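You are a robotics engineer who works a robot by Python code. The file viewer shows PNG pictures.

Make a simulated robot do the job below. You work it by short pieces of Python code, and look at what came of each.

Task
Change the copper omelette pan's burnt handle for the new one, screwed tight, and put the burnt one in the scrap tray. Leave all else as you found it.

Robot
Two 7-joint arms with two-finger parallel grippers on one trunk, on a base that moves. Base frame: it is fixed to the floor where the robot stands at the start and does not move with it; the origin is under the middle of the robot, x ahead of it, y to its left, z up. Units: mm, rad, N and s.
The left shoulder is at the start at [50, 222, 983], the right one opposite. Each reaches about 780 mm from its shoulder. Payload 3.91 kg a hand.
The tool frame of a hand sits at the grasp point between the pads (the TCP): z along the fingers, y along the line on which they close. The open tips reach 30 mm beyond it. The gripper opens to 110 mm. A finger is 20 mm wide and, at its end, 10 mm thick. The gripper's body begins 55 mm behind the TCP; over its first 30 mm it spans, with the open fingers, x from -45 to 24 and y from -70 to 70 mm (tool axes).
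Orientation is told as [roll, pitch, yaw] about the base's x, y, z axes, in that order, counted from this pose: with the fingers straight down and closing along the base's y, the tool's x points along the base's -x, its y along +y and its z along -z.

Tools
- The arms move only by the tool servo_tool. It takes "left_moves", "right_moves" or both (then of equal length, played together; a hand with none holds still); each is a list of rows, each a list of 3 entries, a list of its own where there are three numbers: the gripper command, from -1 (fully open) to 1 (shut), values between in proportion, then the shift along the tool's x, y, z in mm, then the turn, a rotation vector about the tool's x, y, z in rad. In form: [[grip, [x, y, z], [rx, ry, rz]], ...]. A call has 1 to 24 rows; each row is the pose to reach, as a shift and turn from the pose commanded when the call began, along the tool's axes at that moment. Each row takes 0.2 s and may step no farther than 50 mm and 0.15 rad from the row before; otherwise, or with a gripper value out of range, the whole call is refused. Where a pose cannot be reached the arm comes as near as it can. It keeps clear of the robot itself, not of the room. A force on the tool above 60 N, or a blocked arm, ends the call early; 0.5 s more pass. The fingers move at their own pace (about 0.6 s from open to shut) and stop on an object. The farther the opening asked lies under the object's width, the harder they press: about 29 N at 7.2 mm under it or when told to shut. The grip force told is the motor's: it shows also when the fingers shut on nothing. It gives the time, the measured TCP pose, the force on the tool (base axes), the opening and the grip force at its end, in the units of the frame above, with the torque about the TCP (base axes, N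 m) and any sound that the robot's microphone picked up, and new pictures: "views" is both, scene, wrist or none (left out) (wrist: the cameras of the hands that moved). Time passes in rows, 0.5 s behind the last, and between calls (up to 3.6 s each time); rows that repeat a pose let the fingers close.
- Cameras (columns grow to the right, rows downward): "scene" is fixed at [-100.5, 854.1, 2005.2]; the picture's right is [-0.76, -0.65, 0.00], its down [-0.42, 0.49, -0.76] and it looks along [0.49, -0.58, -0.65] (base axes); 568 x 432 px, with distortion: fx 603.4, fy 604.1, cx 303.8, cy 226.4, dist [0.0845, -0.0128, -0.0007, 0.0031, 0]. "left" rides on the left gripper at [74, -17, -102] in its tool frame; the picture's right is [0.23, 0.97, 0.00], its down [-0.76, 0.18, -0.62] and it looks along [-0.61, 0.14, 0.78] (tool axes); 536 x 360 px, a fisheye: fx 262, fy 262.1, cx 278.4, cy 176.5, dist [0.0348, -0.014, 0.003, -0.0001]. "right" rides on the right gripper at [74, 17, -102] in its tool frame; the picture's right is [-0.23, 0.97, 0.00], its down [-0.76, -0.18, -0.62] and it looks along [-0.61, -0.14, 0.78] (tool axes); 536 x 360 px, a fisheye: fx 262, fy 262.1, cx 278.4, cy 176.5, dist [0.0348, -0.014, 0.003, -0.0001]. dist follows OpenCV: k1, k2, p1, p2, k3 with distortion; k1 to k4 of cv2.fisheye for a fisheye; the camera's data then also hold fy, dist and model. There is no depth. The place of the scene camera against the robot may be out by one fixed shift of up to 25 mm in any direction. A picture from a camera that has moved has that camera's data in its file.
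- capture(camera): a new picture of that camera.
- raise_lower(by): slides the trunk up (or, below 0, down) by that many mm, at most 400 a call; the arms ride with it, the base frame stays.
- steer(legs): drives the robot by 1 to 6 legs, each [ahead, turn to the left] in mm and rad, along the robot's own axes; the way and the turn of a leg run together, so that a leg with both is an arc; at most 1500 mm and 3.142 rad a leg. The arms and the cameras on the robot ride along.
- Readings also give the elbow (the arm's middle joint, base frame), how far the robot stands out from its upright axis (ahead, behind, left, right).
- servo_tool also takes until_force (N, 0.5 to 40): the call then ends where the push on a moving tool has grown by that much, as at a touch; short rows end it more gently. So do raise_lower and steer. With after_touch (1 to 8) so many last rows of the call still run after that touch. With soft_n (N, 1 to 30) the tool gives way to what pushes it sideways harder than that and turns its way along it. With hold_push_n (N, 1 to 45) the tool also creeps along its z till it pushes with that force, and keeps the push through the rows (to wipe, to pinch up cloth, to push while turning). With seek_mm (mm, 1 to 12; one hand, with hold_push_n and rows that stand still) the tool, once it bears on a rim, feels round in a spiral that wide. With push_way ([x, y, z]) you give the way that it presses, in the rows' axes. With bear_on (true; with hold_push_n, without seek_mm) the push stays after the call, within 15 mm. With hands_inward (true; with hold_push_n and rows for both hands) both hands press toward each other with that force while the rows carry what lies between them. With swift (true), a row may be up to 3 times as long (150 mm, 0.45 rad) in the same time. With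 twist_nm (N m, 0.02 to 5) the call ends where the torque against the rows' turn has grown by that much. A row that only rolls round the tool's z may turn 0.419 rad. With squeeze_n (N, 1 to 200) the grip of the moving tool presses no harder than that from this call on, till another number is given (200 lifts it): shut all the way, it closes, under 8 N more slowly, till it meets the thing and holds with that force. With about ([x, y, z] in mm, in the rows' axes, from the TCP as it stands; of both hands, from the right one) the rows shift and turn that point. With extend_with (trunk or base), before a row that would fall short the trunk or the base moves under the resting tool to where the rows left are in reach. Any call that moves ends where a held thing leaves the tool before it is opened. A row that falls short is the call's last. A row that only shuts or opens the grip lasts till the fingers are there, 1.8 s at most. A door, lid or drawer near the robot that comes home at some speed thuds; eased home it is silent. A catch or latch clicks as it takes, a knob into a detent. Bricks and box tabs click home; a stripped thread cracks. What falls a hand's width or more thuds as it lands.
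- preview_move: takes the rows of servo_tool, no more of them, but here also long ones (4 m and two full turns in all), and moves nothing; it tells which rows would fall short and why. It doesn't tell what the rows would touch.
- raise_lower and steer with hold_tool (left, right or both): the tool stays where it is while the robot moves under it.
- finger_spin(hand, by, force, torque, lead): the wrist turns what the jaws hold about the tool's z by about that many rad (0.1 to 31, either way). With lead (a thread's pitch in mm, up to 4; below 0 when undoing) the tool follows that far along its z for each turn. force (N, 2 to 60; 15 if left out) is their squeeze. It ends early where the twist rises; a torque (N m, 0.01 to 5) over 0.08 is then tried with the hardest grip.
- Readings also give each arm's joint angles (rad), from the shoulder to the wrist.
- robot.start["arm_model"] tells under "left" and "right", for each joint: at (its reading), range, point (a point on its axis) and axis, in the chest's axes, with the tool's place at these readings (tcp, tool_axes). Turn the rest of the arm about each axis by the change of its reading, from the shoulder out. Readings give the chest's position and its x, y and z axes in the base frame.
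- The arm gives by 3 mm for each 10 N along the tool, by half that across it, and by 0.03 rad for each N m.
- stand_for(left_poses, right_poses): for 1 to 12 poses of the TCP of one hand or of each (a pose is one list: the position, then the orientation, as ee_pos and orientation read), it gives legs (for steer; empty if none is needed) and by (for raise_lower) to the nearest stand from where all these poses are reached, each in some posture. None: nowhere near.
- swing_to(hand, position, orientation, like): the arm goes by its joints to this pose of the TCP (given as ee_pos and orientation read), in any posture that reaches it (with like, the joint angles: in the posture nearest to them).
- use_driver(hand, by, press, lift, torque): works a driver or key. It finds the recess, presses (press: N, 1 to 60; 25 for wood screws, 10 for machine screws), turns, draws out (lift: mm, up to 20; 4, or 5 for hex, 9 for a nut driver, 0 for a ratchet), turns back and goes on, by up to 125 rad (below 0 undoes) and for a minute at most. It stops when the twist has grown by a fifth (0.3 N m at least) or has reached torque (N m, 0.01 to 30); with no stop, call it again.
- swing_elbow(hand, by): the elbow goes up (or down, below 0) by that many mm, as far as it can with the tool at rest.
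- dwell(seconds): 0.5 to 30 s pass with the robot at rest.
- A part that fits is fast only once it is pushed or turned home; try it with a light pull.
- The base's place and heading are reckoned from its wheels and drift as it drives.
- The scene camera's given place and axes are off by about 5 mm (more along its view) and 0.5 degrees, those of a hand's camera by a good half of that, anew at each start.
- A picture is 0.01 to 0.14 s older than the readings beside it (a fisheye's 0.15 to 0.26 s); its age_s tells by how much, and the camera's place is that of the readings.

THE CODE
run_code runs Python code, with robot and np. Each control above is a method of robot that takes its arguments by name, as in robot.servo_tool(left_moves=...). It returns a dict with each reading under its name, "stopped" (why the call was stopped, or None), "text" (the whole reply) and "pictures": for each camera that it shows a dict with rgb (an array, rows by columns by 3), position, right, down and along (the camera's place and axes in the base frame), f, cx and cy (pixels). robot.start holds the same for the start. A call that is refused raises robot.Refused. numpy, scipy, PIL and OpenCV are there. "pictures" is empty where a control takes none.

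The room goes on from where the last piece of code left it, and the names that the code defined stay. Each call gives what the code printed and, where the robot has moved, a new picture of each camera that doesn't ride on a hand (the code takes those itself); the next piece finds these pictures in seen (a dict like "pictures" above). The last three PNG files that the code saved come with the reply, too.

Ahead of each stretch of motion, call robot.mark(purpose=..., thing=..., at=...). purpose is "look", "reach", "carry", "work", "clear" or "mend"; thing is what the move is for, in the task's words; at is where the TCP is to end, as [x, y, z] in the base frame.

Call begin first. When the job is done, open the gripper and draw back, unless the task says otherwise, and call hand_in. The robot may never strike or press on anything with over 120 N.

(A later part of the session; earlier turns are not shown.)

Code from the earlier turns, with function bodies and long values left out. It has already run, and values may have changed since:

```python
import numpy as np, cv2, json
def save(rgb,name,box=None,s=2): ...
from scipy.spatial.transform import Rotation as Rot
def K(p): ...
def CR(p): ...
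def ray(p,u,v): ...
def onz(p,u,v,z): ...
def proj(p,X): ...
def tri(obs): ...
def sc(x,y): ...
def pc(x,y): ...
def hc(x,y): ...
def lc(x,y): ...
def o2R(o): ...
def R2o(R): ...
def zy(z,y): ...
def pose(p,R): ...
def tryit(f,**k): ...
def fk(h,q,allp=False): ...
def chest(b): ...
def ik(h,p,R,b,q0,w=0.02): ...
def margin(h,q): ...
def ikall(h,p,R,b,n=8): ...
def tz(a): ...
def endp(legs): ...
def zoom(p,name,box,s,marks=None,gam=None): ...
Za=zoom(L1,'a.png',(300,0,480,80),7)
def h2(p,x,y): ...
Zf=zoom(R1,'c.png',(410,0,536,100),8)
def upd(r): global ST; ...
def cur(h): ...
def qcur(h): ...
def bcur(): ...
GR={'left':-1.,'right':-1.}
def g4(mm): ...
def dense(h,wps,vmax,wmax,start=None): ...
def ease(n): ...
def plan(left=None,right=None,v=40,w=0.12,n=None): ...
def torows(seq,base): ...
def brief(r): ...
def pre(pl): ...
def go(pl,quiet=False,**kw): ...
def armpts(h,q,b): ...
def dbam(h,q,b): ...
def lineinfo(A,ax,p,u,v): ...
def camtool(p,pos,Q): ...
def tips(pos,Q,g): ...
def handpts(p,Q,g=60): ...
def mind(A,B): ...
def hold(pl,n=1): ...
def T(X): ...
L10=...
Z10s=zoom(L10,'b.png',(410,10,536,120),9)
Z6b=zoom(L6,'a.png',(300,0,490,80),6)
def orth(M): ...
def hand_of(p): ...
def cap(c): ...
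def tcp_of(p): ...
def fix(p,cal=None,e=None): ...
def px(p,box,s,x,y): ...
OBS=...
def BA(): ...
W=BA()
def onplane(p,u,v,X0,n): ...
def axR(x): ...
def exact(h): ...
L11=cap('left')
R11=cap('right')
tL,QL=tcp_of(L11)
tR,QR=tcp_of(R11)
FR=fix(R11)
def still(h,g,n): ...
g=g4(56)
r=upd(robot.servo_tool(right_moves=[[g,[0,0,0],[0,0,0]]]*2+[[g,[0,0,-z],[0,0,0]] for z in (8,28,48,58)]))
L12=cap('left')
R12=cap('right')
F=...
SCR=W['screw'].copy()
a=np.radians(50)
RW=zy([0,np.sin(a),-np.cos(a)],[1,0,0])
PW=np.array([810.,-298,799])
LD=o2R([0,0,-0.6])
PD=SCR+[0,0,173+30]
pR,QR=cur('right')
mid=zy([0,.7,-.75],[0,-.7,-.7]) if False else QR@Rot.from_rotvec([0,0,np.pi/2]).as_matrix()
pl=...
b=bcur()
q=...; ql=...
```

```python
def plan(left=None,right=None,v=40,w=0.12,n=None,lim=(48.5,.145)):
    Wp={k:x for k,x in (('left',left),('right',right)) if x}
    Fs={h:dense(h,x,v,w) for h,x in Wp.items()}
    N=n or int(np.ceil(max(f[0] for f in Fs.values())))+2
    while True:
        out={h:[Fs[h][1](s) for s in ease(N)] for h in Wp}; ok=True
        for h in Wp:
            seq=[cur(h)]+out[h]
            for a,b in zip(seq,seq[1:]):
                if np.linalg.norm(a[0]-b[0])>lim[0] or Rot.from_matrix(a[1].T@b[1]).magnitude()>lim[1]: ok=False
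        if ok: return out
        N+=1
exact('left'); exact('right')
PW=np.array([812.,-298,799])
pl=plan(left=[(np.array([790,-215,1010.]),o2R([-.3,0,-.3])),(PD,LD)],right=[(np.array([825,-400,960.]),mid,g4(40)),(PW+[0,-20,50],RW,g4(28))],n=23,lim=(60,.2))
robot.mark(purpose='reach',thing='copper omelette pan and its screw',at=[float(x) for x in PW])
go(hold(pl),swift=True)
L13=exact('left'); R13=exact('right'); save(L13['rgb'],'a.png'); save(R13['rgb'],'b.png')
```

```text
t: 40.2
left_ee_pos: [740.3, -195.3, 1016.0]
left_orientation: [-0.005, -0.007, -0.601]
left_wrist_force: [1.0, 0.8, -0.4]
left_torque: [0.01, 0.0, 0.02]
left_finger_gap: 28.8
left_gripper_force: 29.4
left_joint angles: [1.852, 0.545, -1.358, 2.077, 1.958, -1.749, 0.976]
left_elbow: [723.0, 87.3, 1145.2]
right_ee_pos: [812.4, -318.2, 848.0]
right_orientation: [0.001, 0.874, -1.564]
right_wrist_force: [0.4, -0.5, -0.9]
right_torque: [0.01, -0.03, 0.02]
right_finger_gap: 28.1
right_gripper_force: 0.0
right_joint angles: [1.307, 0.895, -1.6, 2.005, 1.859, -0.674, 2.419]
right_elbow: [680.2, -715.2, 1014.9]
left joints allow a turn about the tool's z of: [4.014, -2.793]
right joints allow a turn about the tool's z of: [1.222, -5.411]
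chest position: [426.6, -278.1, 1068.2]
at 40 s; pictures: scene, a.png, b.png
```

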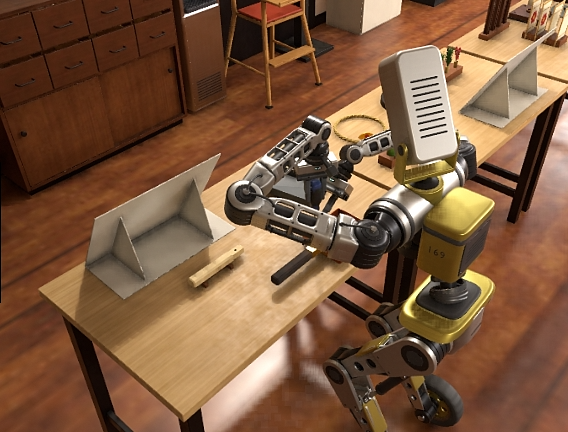

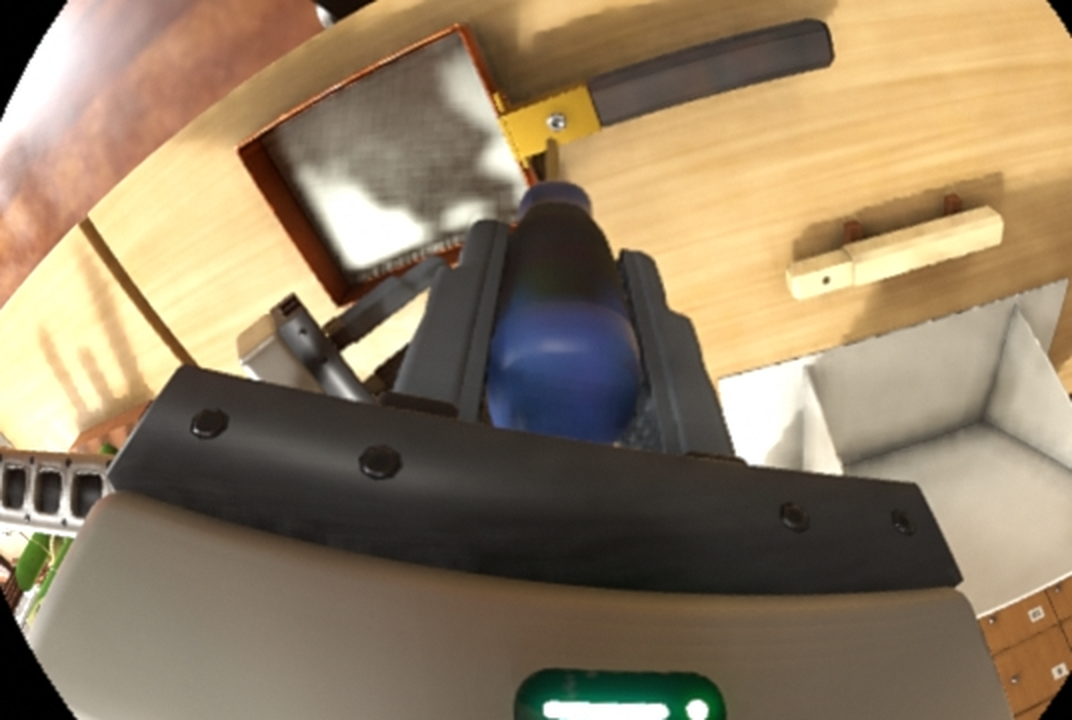

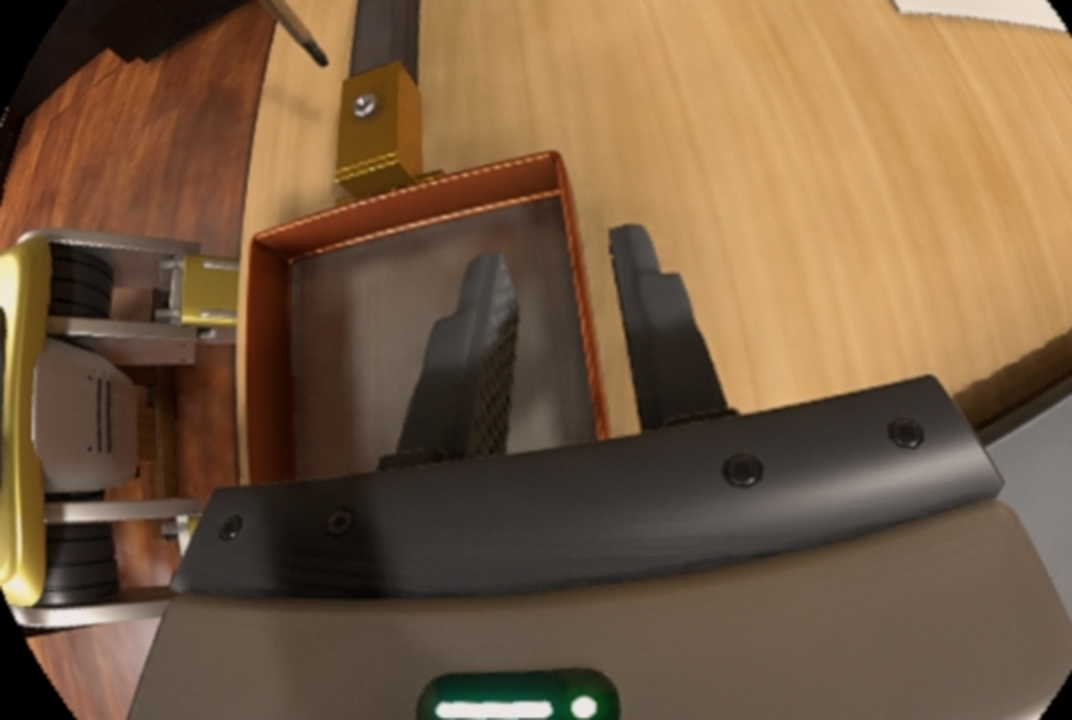

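```python
Z13=zoom(L13,'a.png',(210,0,330,100),10)
Y13=zoom(R13,'b.png',(115,0,315,135),6)
Z13b=zoom(L13,'c.png',(380,0,520,160),7,gam=1.6)
```

```text
at 40 s; pictures: a.png, b.png, c.png
```

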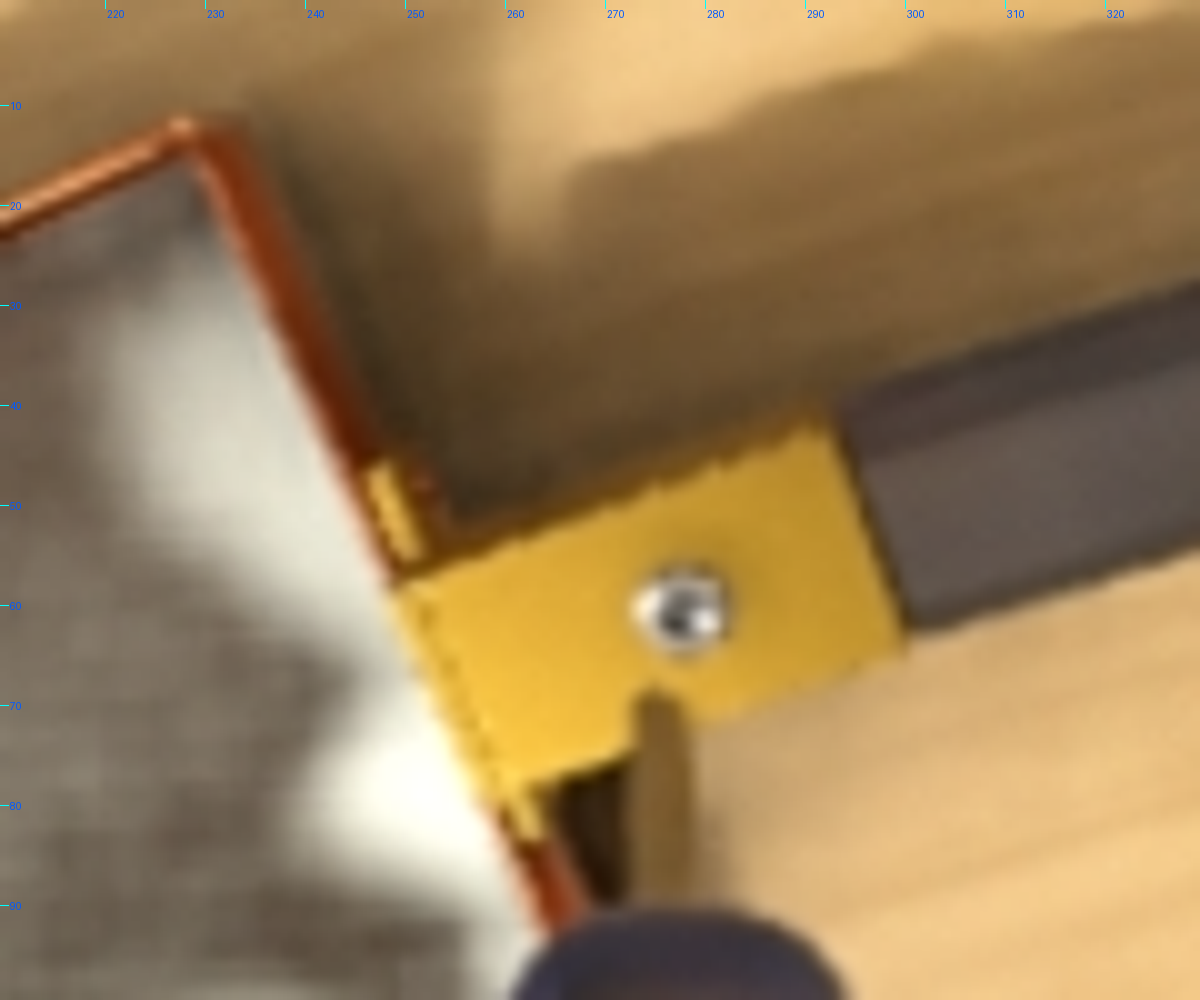

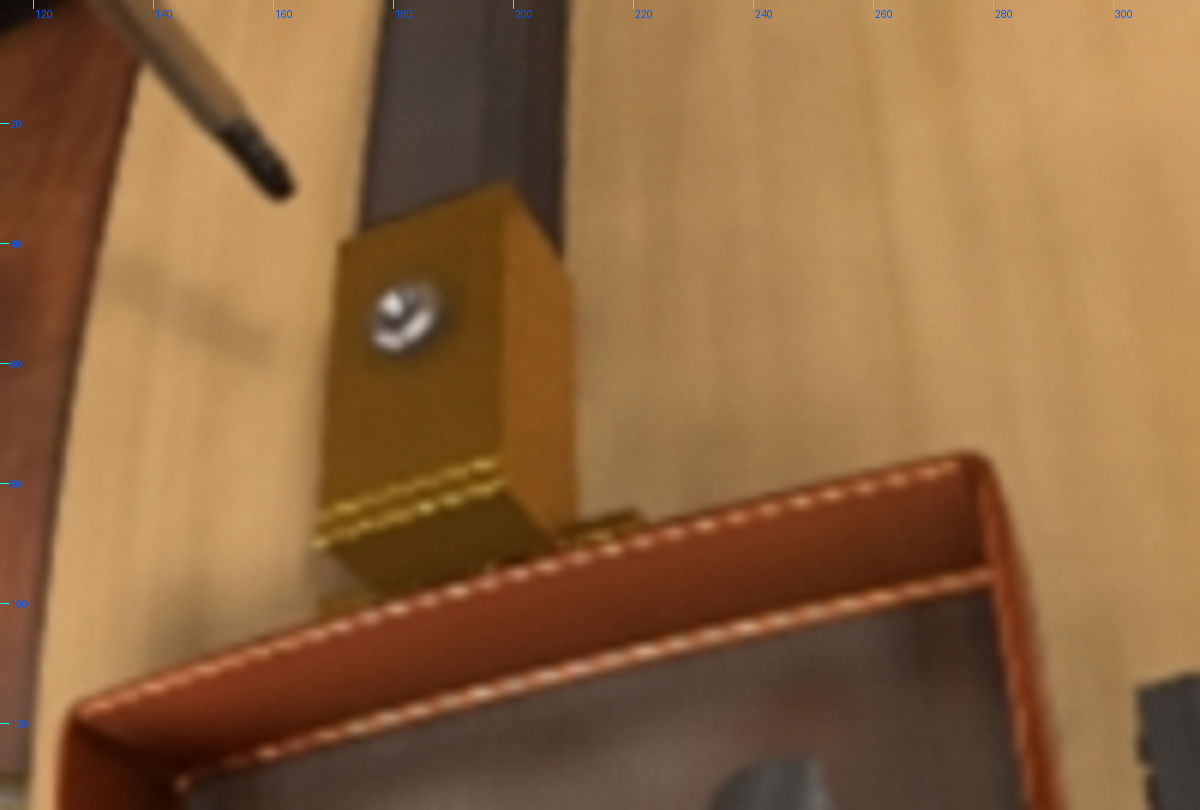

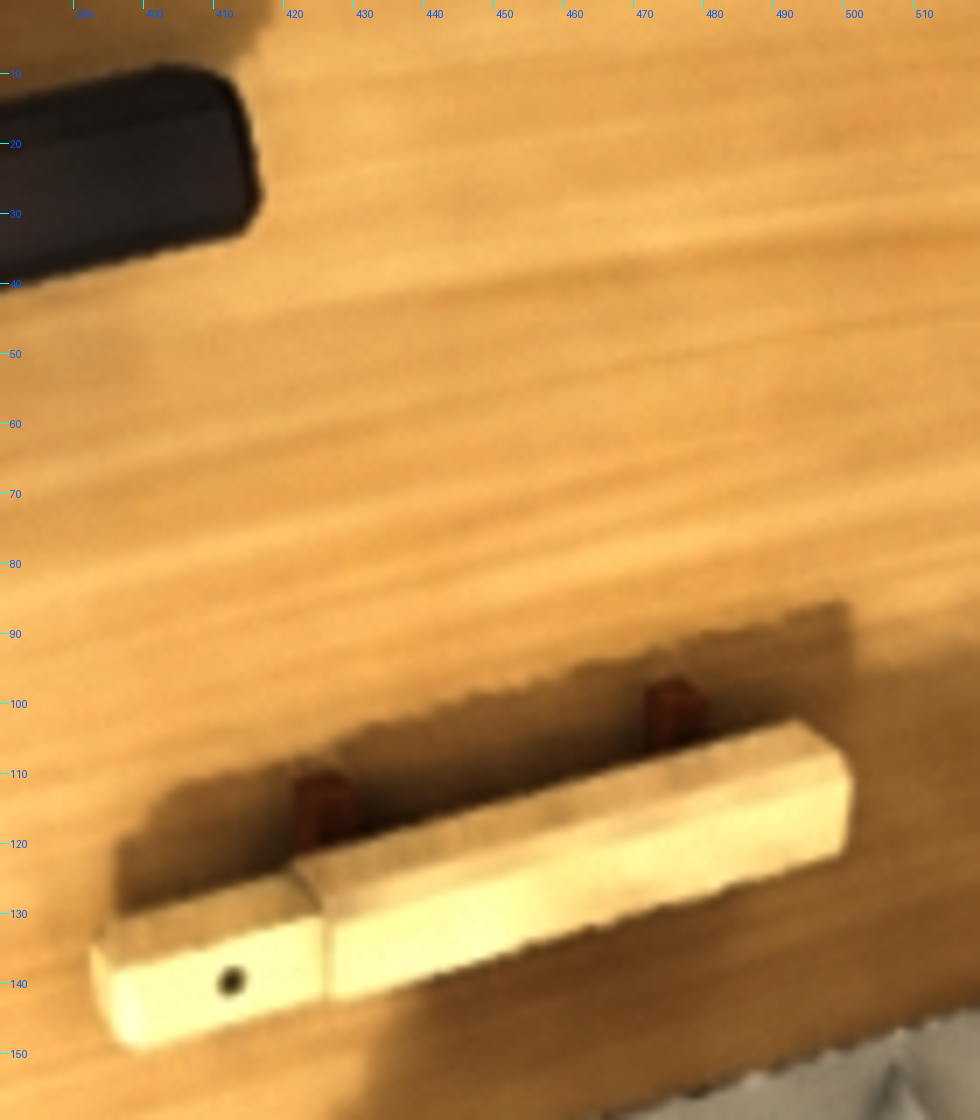

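```python
OBS['screw']+=[Z13(683,613),Y13(402,313)]
OBS['s1']+=[Z13(827,420),Y13(340,243)]; OBS['s2']+=[Z13(906,655),Y13(503,183)]
OBS['s3']+=[Z13(390,585),Y13(316,547)]; OBS['s4']+=[Z13(488,808),Y13(500,484)]
OBS['hole']+=[Z13b(231,981)]
OBS['panc2']=[Za(135,350),Zf(888,622),Z6b(138,294),Z10s(100,785),Y13(974,455)]
OBS['panc3']=[Z13(180,122),Y13(74,712)]
OBS['dtip']=[Z13(655,693),Y13(287,193)]
del OBS['root0']
W=BA()
tL,QL=tcp_of(L13); TIP=QL.T@(W['dtip']-tL); print('TIP',TIP)
F=fix(R13); print([onz(F,u,v,W['panc2'][2]) for _,u,v in [Y13(982,480),Y13(1045,800),h2(R13,603,438)]])
F=fix(L13); print('far corners',[onz(F,*h2(L13,*q)[1:],W['panc2'][2]) for q in [(238,149),(338,305)]])
```

```text
screw [ 740.902 -199.342  814.897] [[-0.0, -0.1], [-0.6, 0.2], [0.3, 0.1], [0.0, 0.2], [-0.2, -0.2], [-0.2, 0.3]]
s1 [ 727.087 -175.913  810.767] [[0.1, -0.0], [-0.0, -0.3], [0.2, 0.0], [-0.2, -0.2], [0.4, 0.5], [-0.2, 0.1]]
s2 [ 755.118 -176.677  811.562] [[-0.5, -0.5], [-0.2, 0.2], [-0.1, 0.2], [0.2, 0.1], [0.2, -0.6], [0.2, -0.1]]
s3 [ 726.088 -230.26   810.353] [[0.0, 0.2], [0.4, -0.3], [-0.5, -0.0], [0.3, -0.5]]
s4 [ 754.577 -230.234  810.937] [[-0.4, 0.1], [0.3, -0.0], [-0.7, -1.0], [0.6, -0.6]]
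hole [919.344 -48.479 794.856] [[0.1, -0.0], [0.1, 0.1], [-0.3, 0.0], [-0.0, -0.2]]
panc2 [ 812.926 -234.437  794.832] [[1.1, 0.4], [0.2, 0.8], [-0.5, 0.2], [0.4, -0.5], [-0.1, 0.5]]
panc1 [ 810.354 -408.634  790.575] [[-0.2, 0.4], [0.2, -0.3], [-0.2, -0.5], [0.3, 0.3]]
tip0 [ 870.674 -573.804  762.655] [[0.1, 0.1], [0.1, -0.1], [-0.2, 0.0]]
blk0 [ 886.551 -575.431  764.55 ] [[0.0, -0.3], [-0.1, 0.0], [0.1, 0.2]]
dhole1 [1049.392 -537.644  790.098] [[-0.0, 0.0], [0.0, -0.0]]
panc3 [ 667.477 -231.658  792.708] [[1.2, 0.3], [-0.5, 0.6]]
dtip [ 741.31  -202.143  845.887] [[-0.1, -0.1], [0.0, -0.0]]
f [-0.303  0.113]
f [-0.357  0.044]
f [-0.099  0.163]
f [ 0.412 -0.141]
f [ 0.188 -0.424]
f [-0.211 -0.26 ]
f [0.078 0.379]
f [-0.237  0.305]
f [ 0.094 -0.075]
f [-0.07   0.135]
f [ 0.077 -0.052]
f [-0.194  0.773]
f [ 0.207 -0.45 ]
x [ 0.662 -0.085]
[-0.559  2.158  5.079  3.195  1.228 -1.972] [-1.121  0.596  2.701 -3.398 -0.555  6.352] [ 2.177 -0.377 -0.74 ]
TIP [ -1.516  -3.862 171.843]
[array([ 813.301, -237.931,  794.832]), array([ 814.103, -283.225,  794.832]), array([ 812.875, -343.514,  794.832])]
far corners [array([ 667.892, -406.021,  794.832]), array([ 808.694, -407.509,  794.832])]
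at 40 s; pictures: none, as the robot has not moved
```

```python
F=fix(L13)
print(proj(F,[tL+QL@np.array([0,0,z]) for z in (-25,0,30,70,172)]))
Z=zoom(L13,'a.png',(225,55,345,230),6,gam=.7)
robot.mark(purpose='reach',thing='copper omelette pan',at=[812,-298,800])
PW=np.array([811.5,-298,800]); RW=zy([0,np.sin(a),-np.cos(a)],[1,-.012,0])
r=go(plan(right=[(PW+[0,-4,14],RW,g4(24))],v=18),quiet=True)
r=go(plan(right=[(PW,RW,g4(24))],n=3),until_force=4)
R14=exact('right'); save(R14['rgb'],'b.png')
```

```text
[[279.153 200.621]
 [279.067 163.437]
 [278.988 132.336]
 [278.912 104.666]
 [278.803  67.245]]
t: 42.7
left_ee_pos: [740.3, -195.2, 1016.0]
left_orientation: [-0.007, -0.007, -0.601]
left_wrist_force: [-0.4, 0.4, -1.0]
left_torque: [-0.03, 0.03, -0.04]
left_finger_gap: 28.8
left_gripper_force: 28.9
left_joint angles: [1.852, 0.545, -1.358, 2.077, 1.957, -1.749, 0.976]
left_elbow: [723.0, 87.3, 1145.2]
right_ee_pos: [810.9, -297.6, 801.5]
right_orientation: [-0.016, 0.876, -1.592]
right_wrist_force: [-0.5, 0.8, -0.2]
right_torque: [0.01, -0.03, -0.05]
right_finger_gap: 24.2
right_gripper_force: 0.1
right_joint angles: [1.22, 0.803, -1.648, 1.929, 1.765, -0.583, 2.436]
right_elbow: [691.0, -697.6, 989.2]
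right joints allow a turn about the tool's z of: [1.396, -5.411]
chest position: [426.6, -278.0, 1068.2]
at 43 s; pictures: scene, a.png, b.png
```

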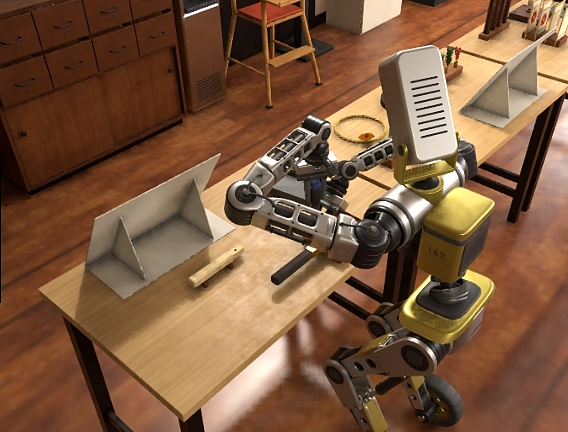

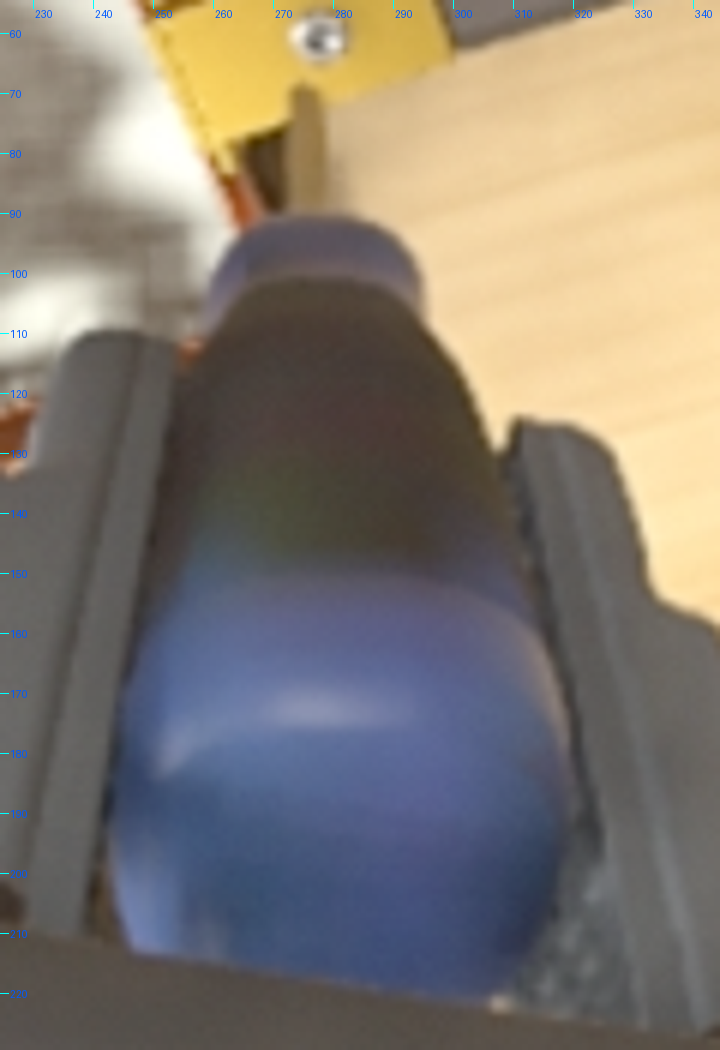

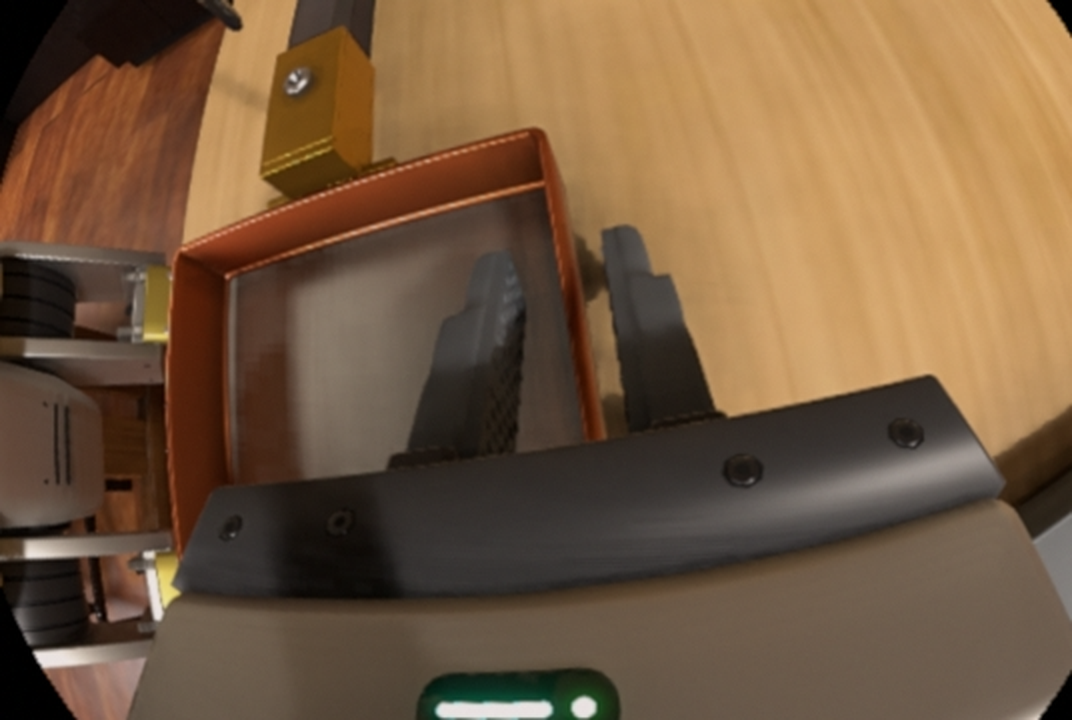

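```python
F=fix(R14); tR,QR=tcp_of(R14)
ws=[QR.T@(onz(F,*h2(R14,*q)[1:],793.5)-tR) for q in [(547,160),(566,260),(595,430)]]; print(ws)
dy=float(np.clip(np.mean([w[1] for w in ws[1:]]),-3,3)); print(dy)
r=upd(robot.servo_tool(right_moves=[[g4(12),[0,dy,0],[0,0,0]]]+[[1,[0,dy,0],[0,0,0]]]*3)); GR['right']=1; brief(r)
R15=exact('right'); L15=exact('left')
Y15=zoom(R15,'a.png',(90,0,200,100),10); Z15=zoom(L15,'b.png',(235,30,325,100),12)
```

```text
[array([28.064,  2.417, 43.662]), array([ 8.096,  2.878, 19.663]), array([-20.132,   3.061, -14.253])]
2.9693724454968855
t: 43.5
left_ee_pos: [740.1, -195.2, 1016.0]
left_orientation: [-0.005, -0.007, -0.601]
left_wrist_force: [-1.0, 0.1, -0.8]
left_mean force: [-0.17, 0.0, -0.59]
left_torque: [0.0, 0.01, -0.02]
left_finger_gap: 28.8
left_gripper_force: 29.0
left_joint angles: [1.852, 0.545, -1.358, 2.077, 1.957, -1.749, 0.976]
left_elbow: [723.0, 87.3, 1145.2]
right_ee_pos: [814.0, -297.8, 800.6]
right_orientation: [-0.01, 0.875, -1.587]
right_wrist_force: [-3.1, -0.4, 1.6]
right_mean force: [-2.86, -0.16, 0.09]
right_torque: [-0.03, -0.09, -0.09]
right_finger_gap: 2.9
right_gripper_force: 29.6
right_joint angles: [1.218, 0.801, -1.646, 1.923, 1.766, -0.583, 2.431]
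right_elbow: [691.0, -697.6, 989.2]
right joints allow a turn about the tool's z of: [1.396, -5.411]
chest position: [426.3, -278.1, 1068.2]
at 44 s; pictures: scene, a.png, b.png
```

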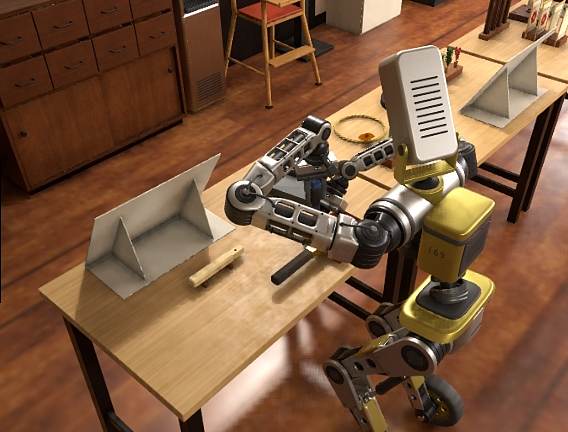

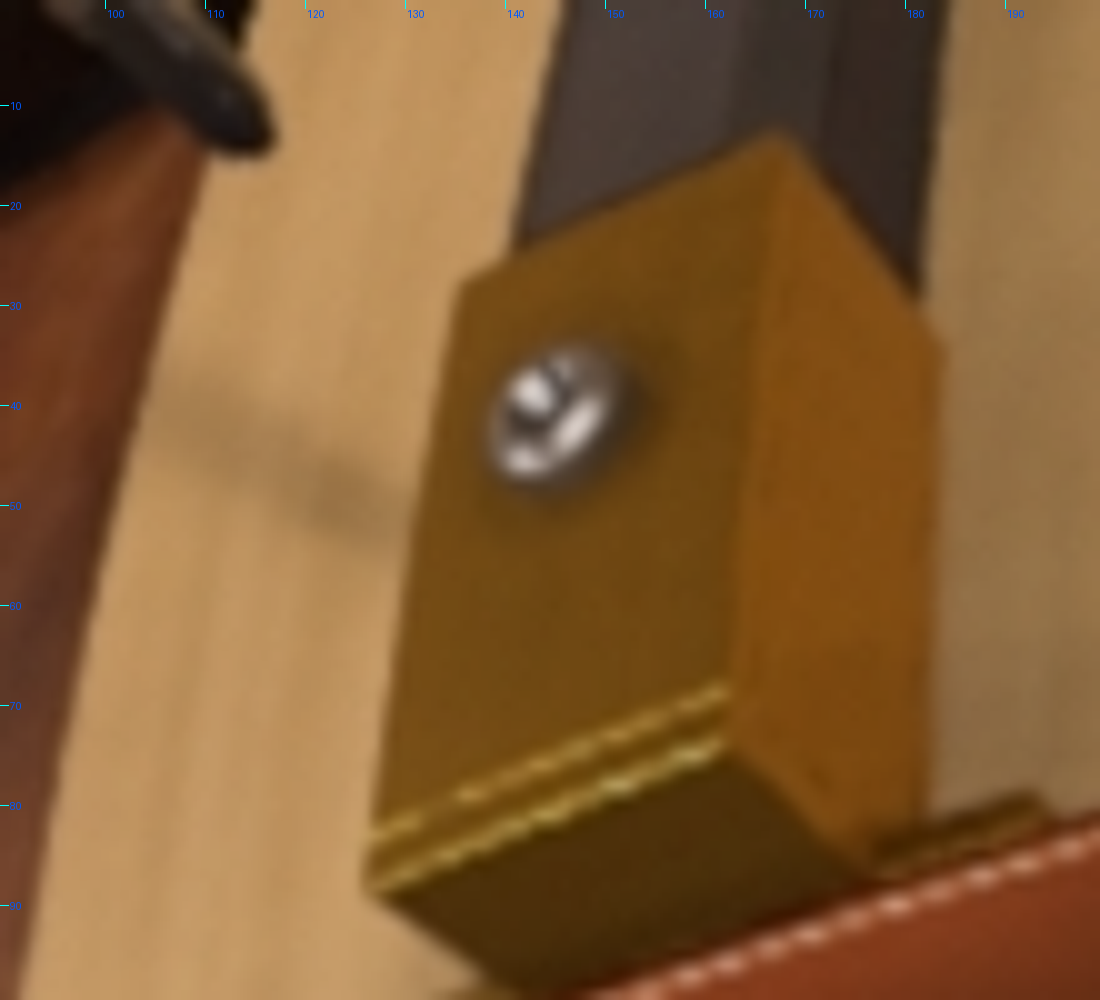

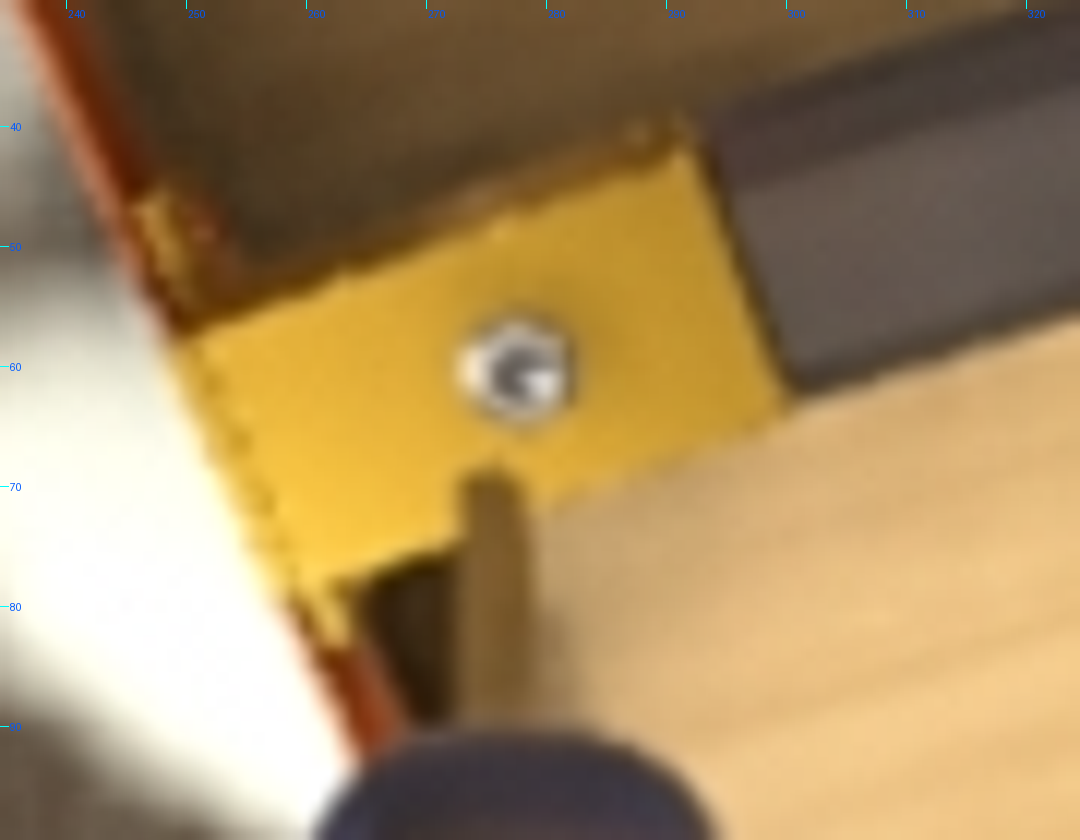

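```python
def tri2(*obs): return tri([(fix(p),u,v) for p,u,v in obs])
sx=tri2(Y15(540,398),Z15(520,374)); tp=tri2(Y15(256,143),Z15(492,480)); print(sx,tp)
tL,QL=tcp_of(L15); TIP=QL.T@(tp[0]-tL); print(TIP)
SCR=sx[0]
tgt=SCR+[0,0,6]-LD@TIP
robot.mark(purpose='work',thing='screw of the burnt handle',at=[float(x) for x in tgt])
go(hold(plan(left=[(tgt,LD)],v=12)))
R16=exact('right'); L16=exact('left')
Y16=zoom(R16,'a.png',(100,0,180,70),13); Z16=zoom(L16,'b.png',(245,35,315,100),14)
```

```text
(array([ 741.533, -199.322,  815.939]), [0.1, 0.1]) (array([ 742.589, -202.386,  846.174]), [0.45, 0.45])
[ -2.907  -3.229 171.552]
t: 44.8
left_ee_pos: [739.0, -194.0, 992.3]
left_orientation: [-0.001, 0.001, -0.601]
left_wrist_force: [0.7, -0.2, -0.8]
left_torque: [0.0, 0.01, 0.01]
left_finger_gap: 28.8
left_gripper_force: 28.8
left_joint angles: [1.806, 0.557, -1.391, 2.117, 1.904, -1.719, 0.986]
left_elbow: [725.3, 91.5, 1128.7]
right_ee_pos: [814.0, -297.8, 800.6]
right_orientation: [-0.009, 0.875, -1.587]
right_wrist_force: [-2.6, -0.7, -0.1]
right_torque: [-0.01, -0.15, -0.07]
right_finger_gap: 2.9
right_gripper_force: 29.6
right_joint angles: [1.218, 0.801, -1.646, 1.923, 1.766, -0.583, 2.431]
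right_elbow: [691.0, -697.6, 989.2]
left joints allow a turn about the tool's z of: [4.014, -2.094]
chest position: [426.4, -278.0, 1068.2]
at 45 s; pictures: scene, a.png, b.png
```

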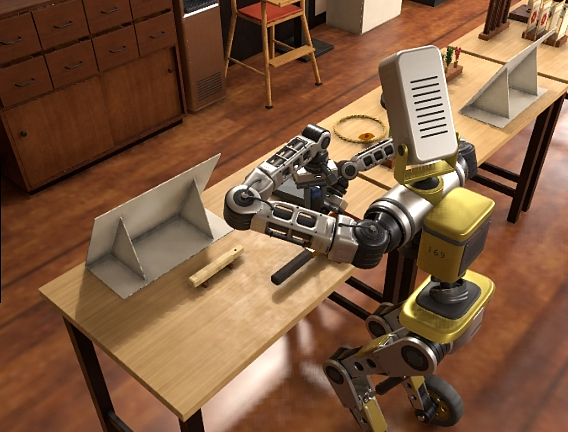

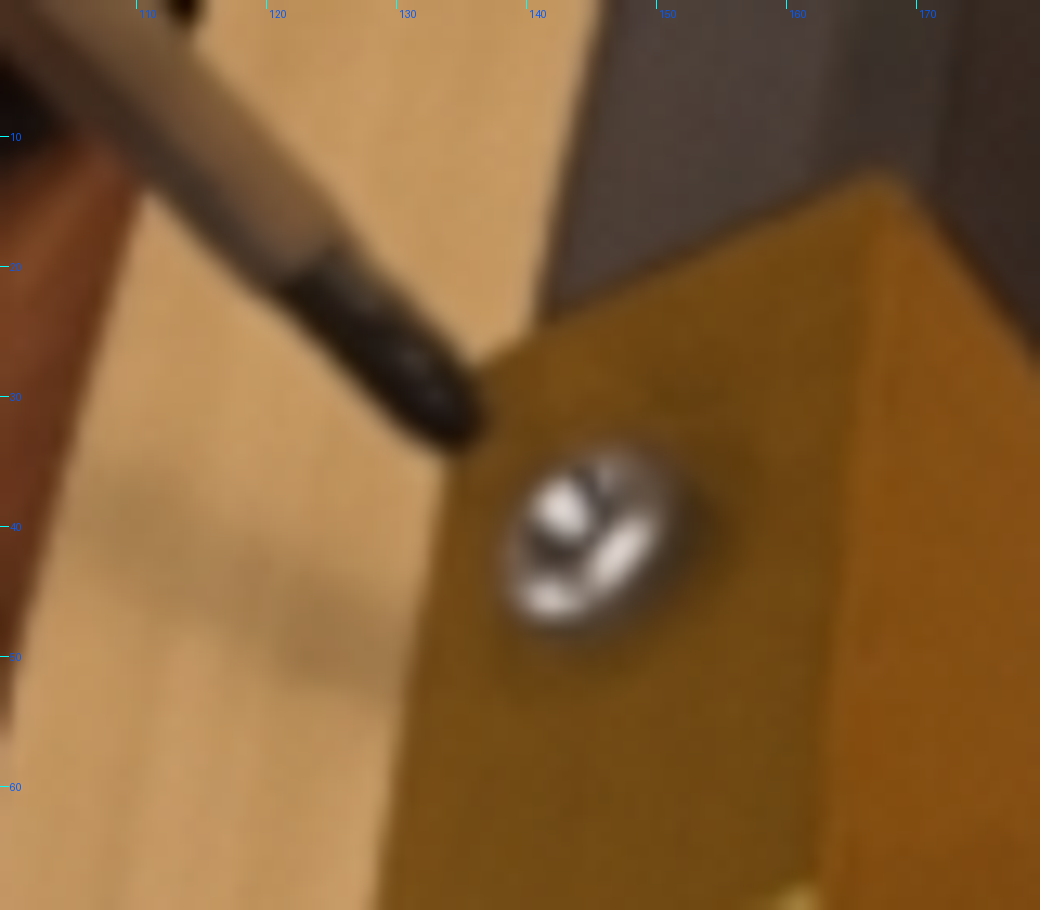

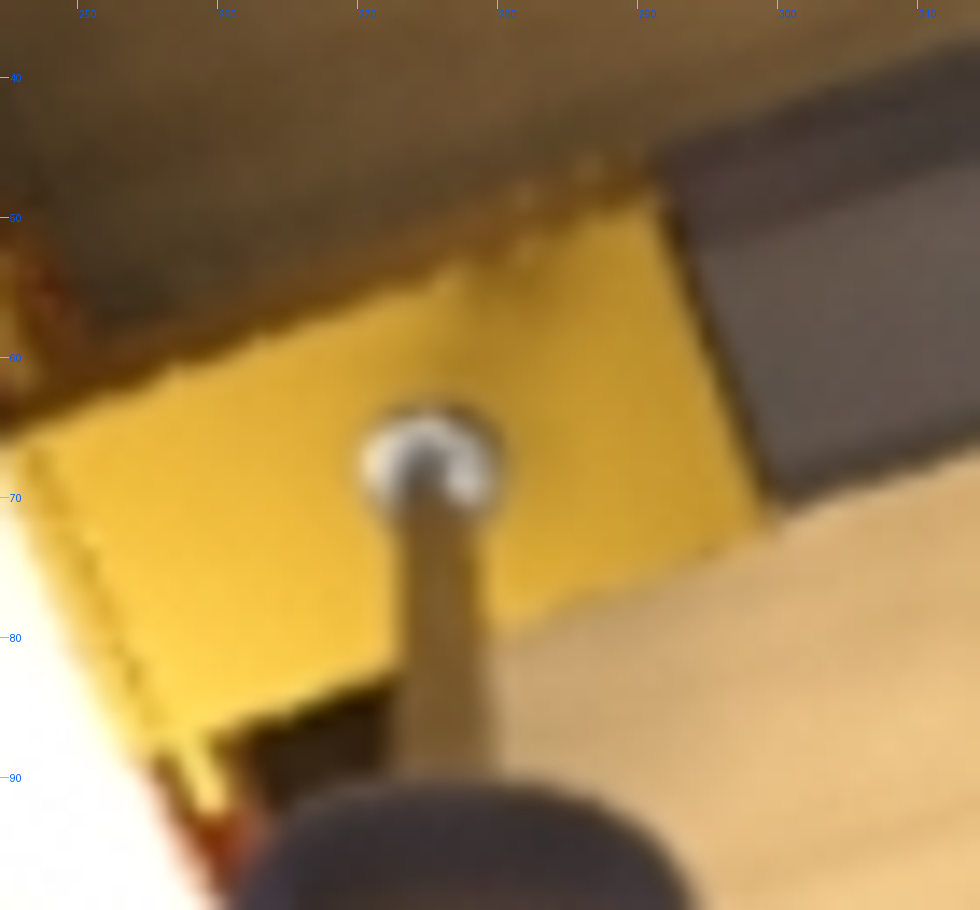

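```python
tp=tri2(Y16(468,440),Z16(435,492)); sx2=tri2(Y16(575,520),Z16(432,468)); print(tp,sx2,tp[0]-sx2[0])
assert np.linalg.norm((tp[0]-sx2[0])[:2])<1.8
r=upd(robot.use_driver(hand='left',by=-25,press=20,lift=4)); print(r['text'])
R17=exact('right'); L17=exact('left')
Y17=zoom(R17,'a.png',(100,0,180,70),13); save(L17['rgb'],'b.png')
```

```text
(array([ 740.014, -198.862,  822.999]), [0.01, 0.01]) (array([ 740.566, -198.934,  814.935]), [0.54, 0.54]) [-0.552  0.072  8.064]
t: 101.4
left_ee_pos: [740.0, -199.1, 993.6]
left_orientation: [0.014, 0.022, 1.482]
left_wrist_force: [0.5, 0.2, -1.0]
left_torque: [-0.03, 0.02, 0.01]
left_finger_gap: 29.0
left_gripper_force: 29.3
left_joint angles: [2.063, 0.562, -1.681, 2.108, 2.026, -1.48, 2.971]
left_elbow: [703.1, 89.5, 1197.4]
right_ee_pos: [813.0, -298.4, 799.7]
right_orientation: [-0.006, 0.879, -1.586]
right_wrist_force: [-0.6, -0.3, 0.7]
right_torque: [0.04, -0.09, -0.03]
right_finger_gap: 2.9
right_gripper_force: 29.0
right_joint angles: [1.208, 0.799, -1.648, 1.915, 1.766, -0.576, 2.416]
right_elbow: [690.2, -694.2, 993.2]
trunk travel left (down, up): [-315.0, 167.0]
robot x, y, heading: [428.0, -277.4, 0.012]
stands out: [443.0, 293.0, 423.0, 483.0]
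chest position: [425.8, -277.0, 1073.7]
chest axes: [[0.9999, 0.0164, 0.0], [-0.0164, 0.9999, 0.0001], [0.0, -0.0001, 1.0]]
turned: -14.416
at 101 s; pictures: scene, a.png, b.png
```

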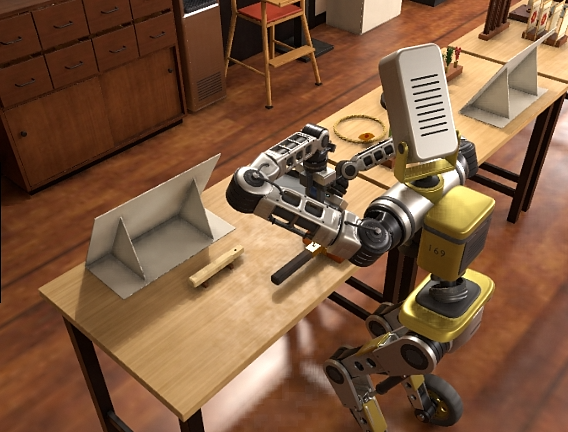

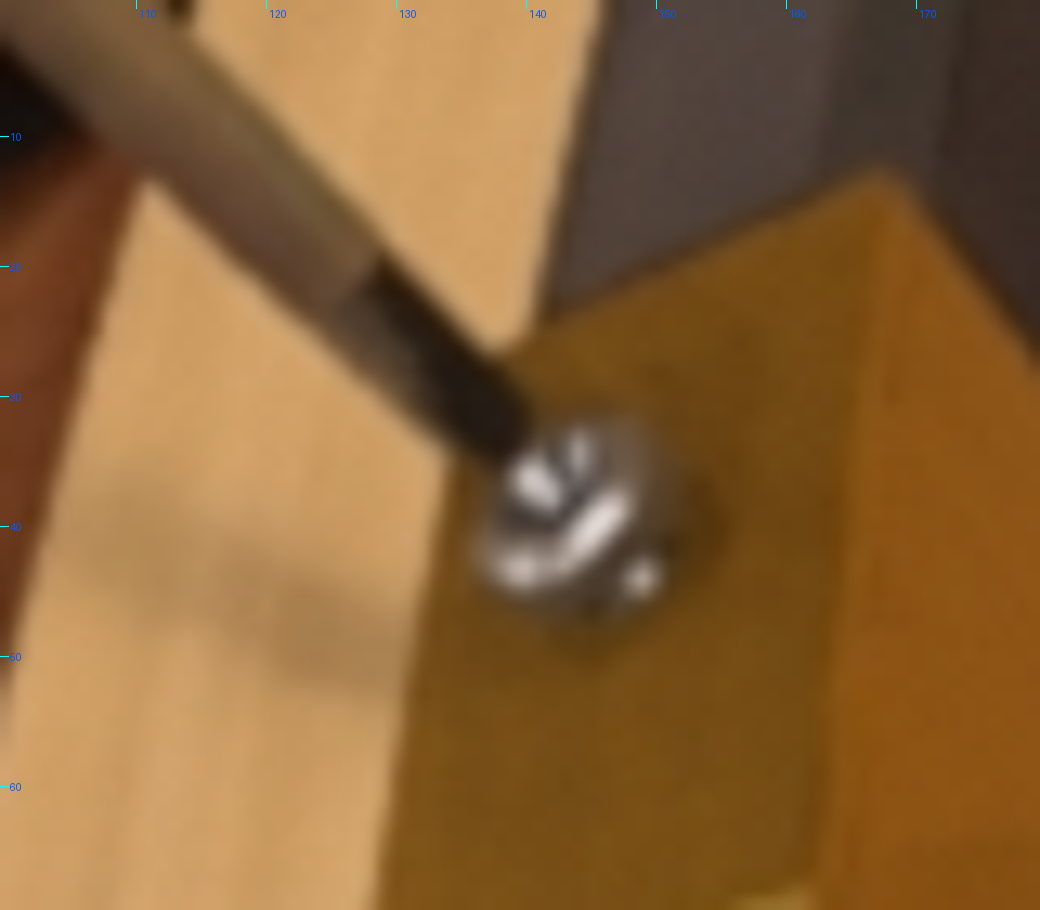

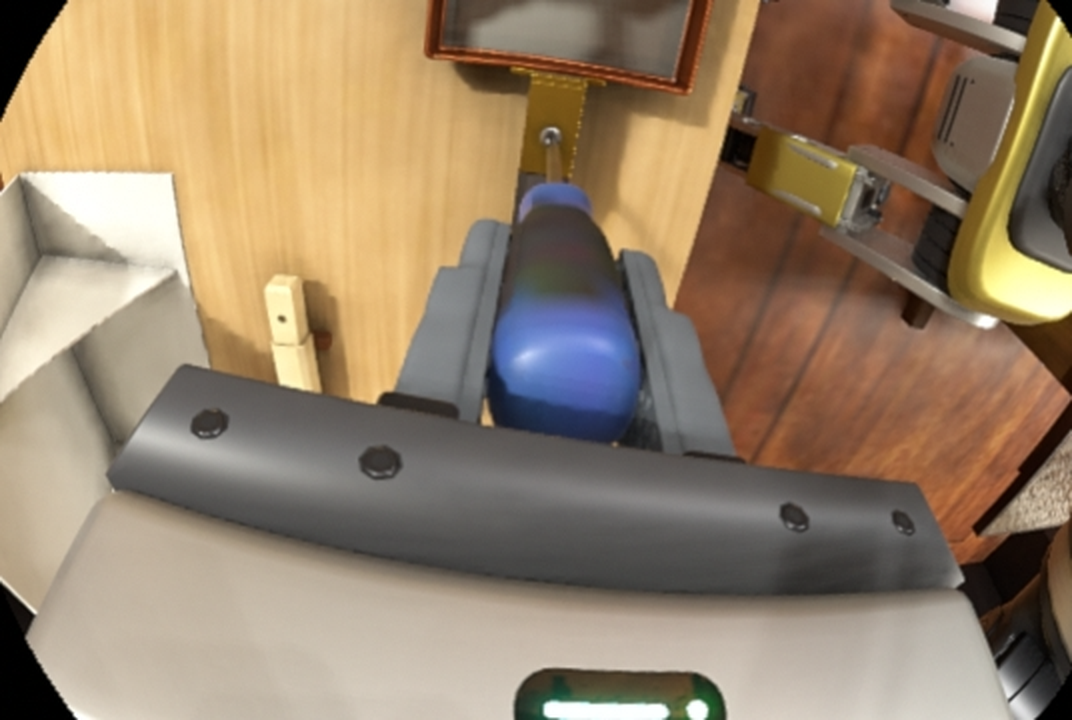

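```python
r=upd(robot.use_driver(hand='left',by=-25,press=14,lift=4)); print(r['text'])
R18=exact('right'); L18=exact('left')
Y18=zoom(R18,'a.png',(100,0,180,70),13); save(L18['rgb'],'b.png')
```

```text
t: 148.4
left_ee_pos: [740.1, -199.1, 993.8]
left_orientation: [0.008, 0.025, 1.555]
left_wrist_force: [-0.4, -0.2, 0.0]
left_torque: [-0.01, 0.0, -0.02]
left_finger_gap: 29.2
left_gripper_force: 28.7
left_joint angles: [2.257, 0.532, -1.864, 2.108, 2.133, -1.34, 2.965]
left_elbow: [682.7, 86.2, 1234.5]
right_ee_pos: [813.0, -298.3, 799.7]
right_orientation: [-0.006, 0.879, -1.584]
right_wrist_force: [-0.5, -0.2, 0.4]
right_torque: [0.03, -0.06, -0.06]
right_finger_gap: 2.9
right_gripper_force: 29.0
right_joint angles: [1.215, 0.803, -1.644, 1.922, 1.77, -0.579, 2.421]
right_elbow: [690.0, -694.6, 987.6]
trunk travel left (down, up): [-311.0, 171.0]
robot x, y, heading: [427.9, -277.4, 0.012]
stands out: [443.0, 293.0, 420.0, 484.0]
chest position: [425.3, -278.0, 1070.8]
chest axes: [[0.9999, 0.0164, 0.0], [-0.0164, 0.9999, 0.0001], [0.0, -0.0001, 1.0]]
turned: -14.923
at 148 s; pictures: scene, a.png, b.png
```

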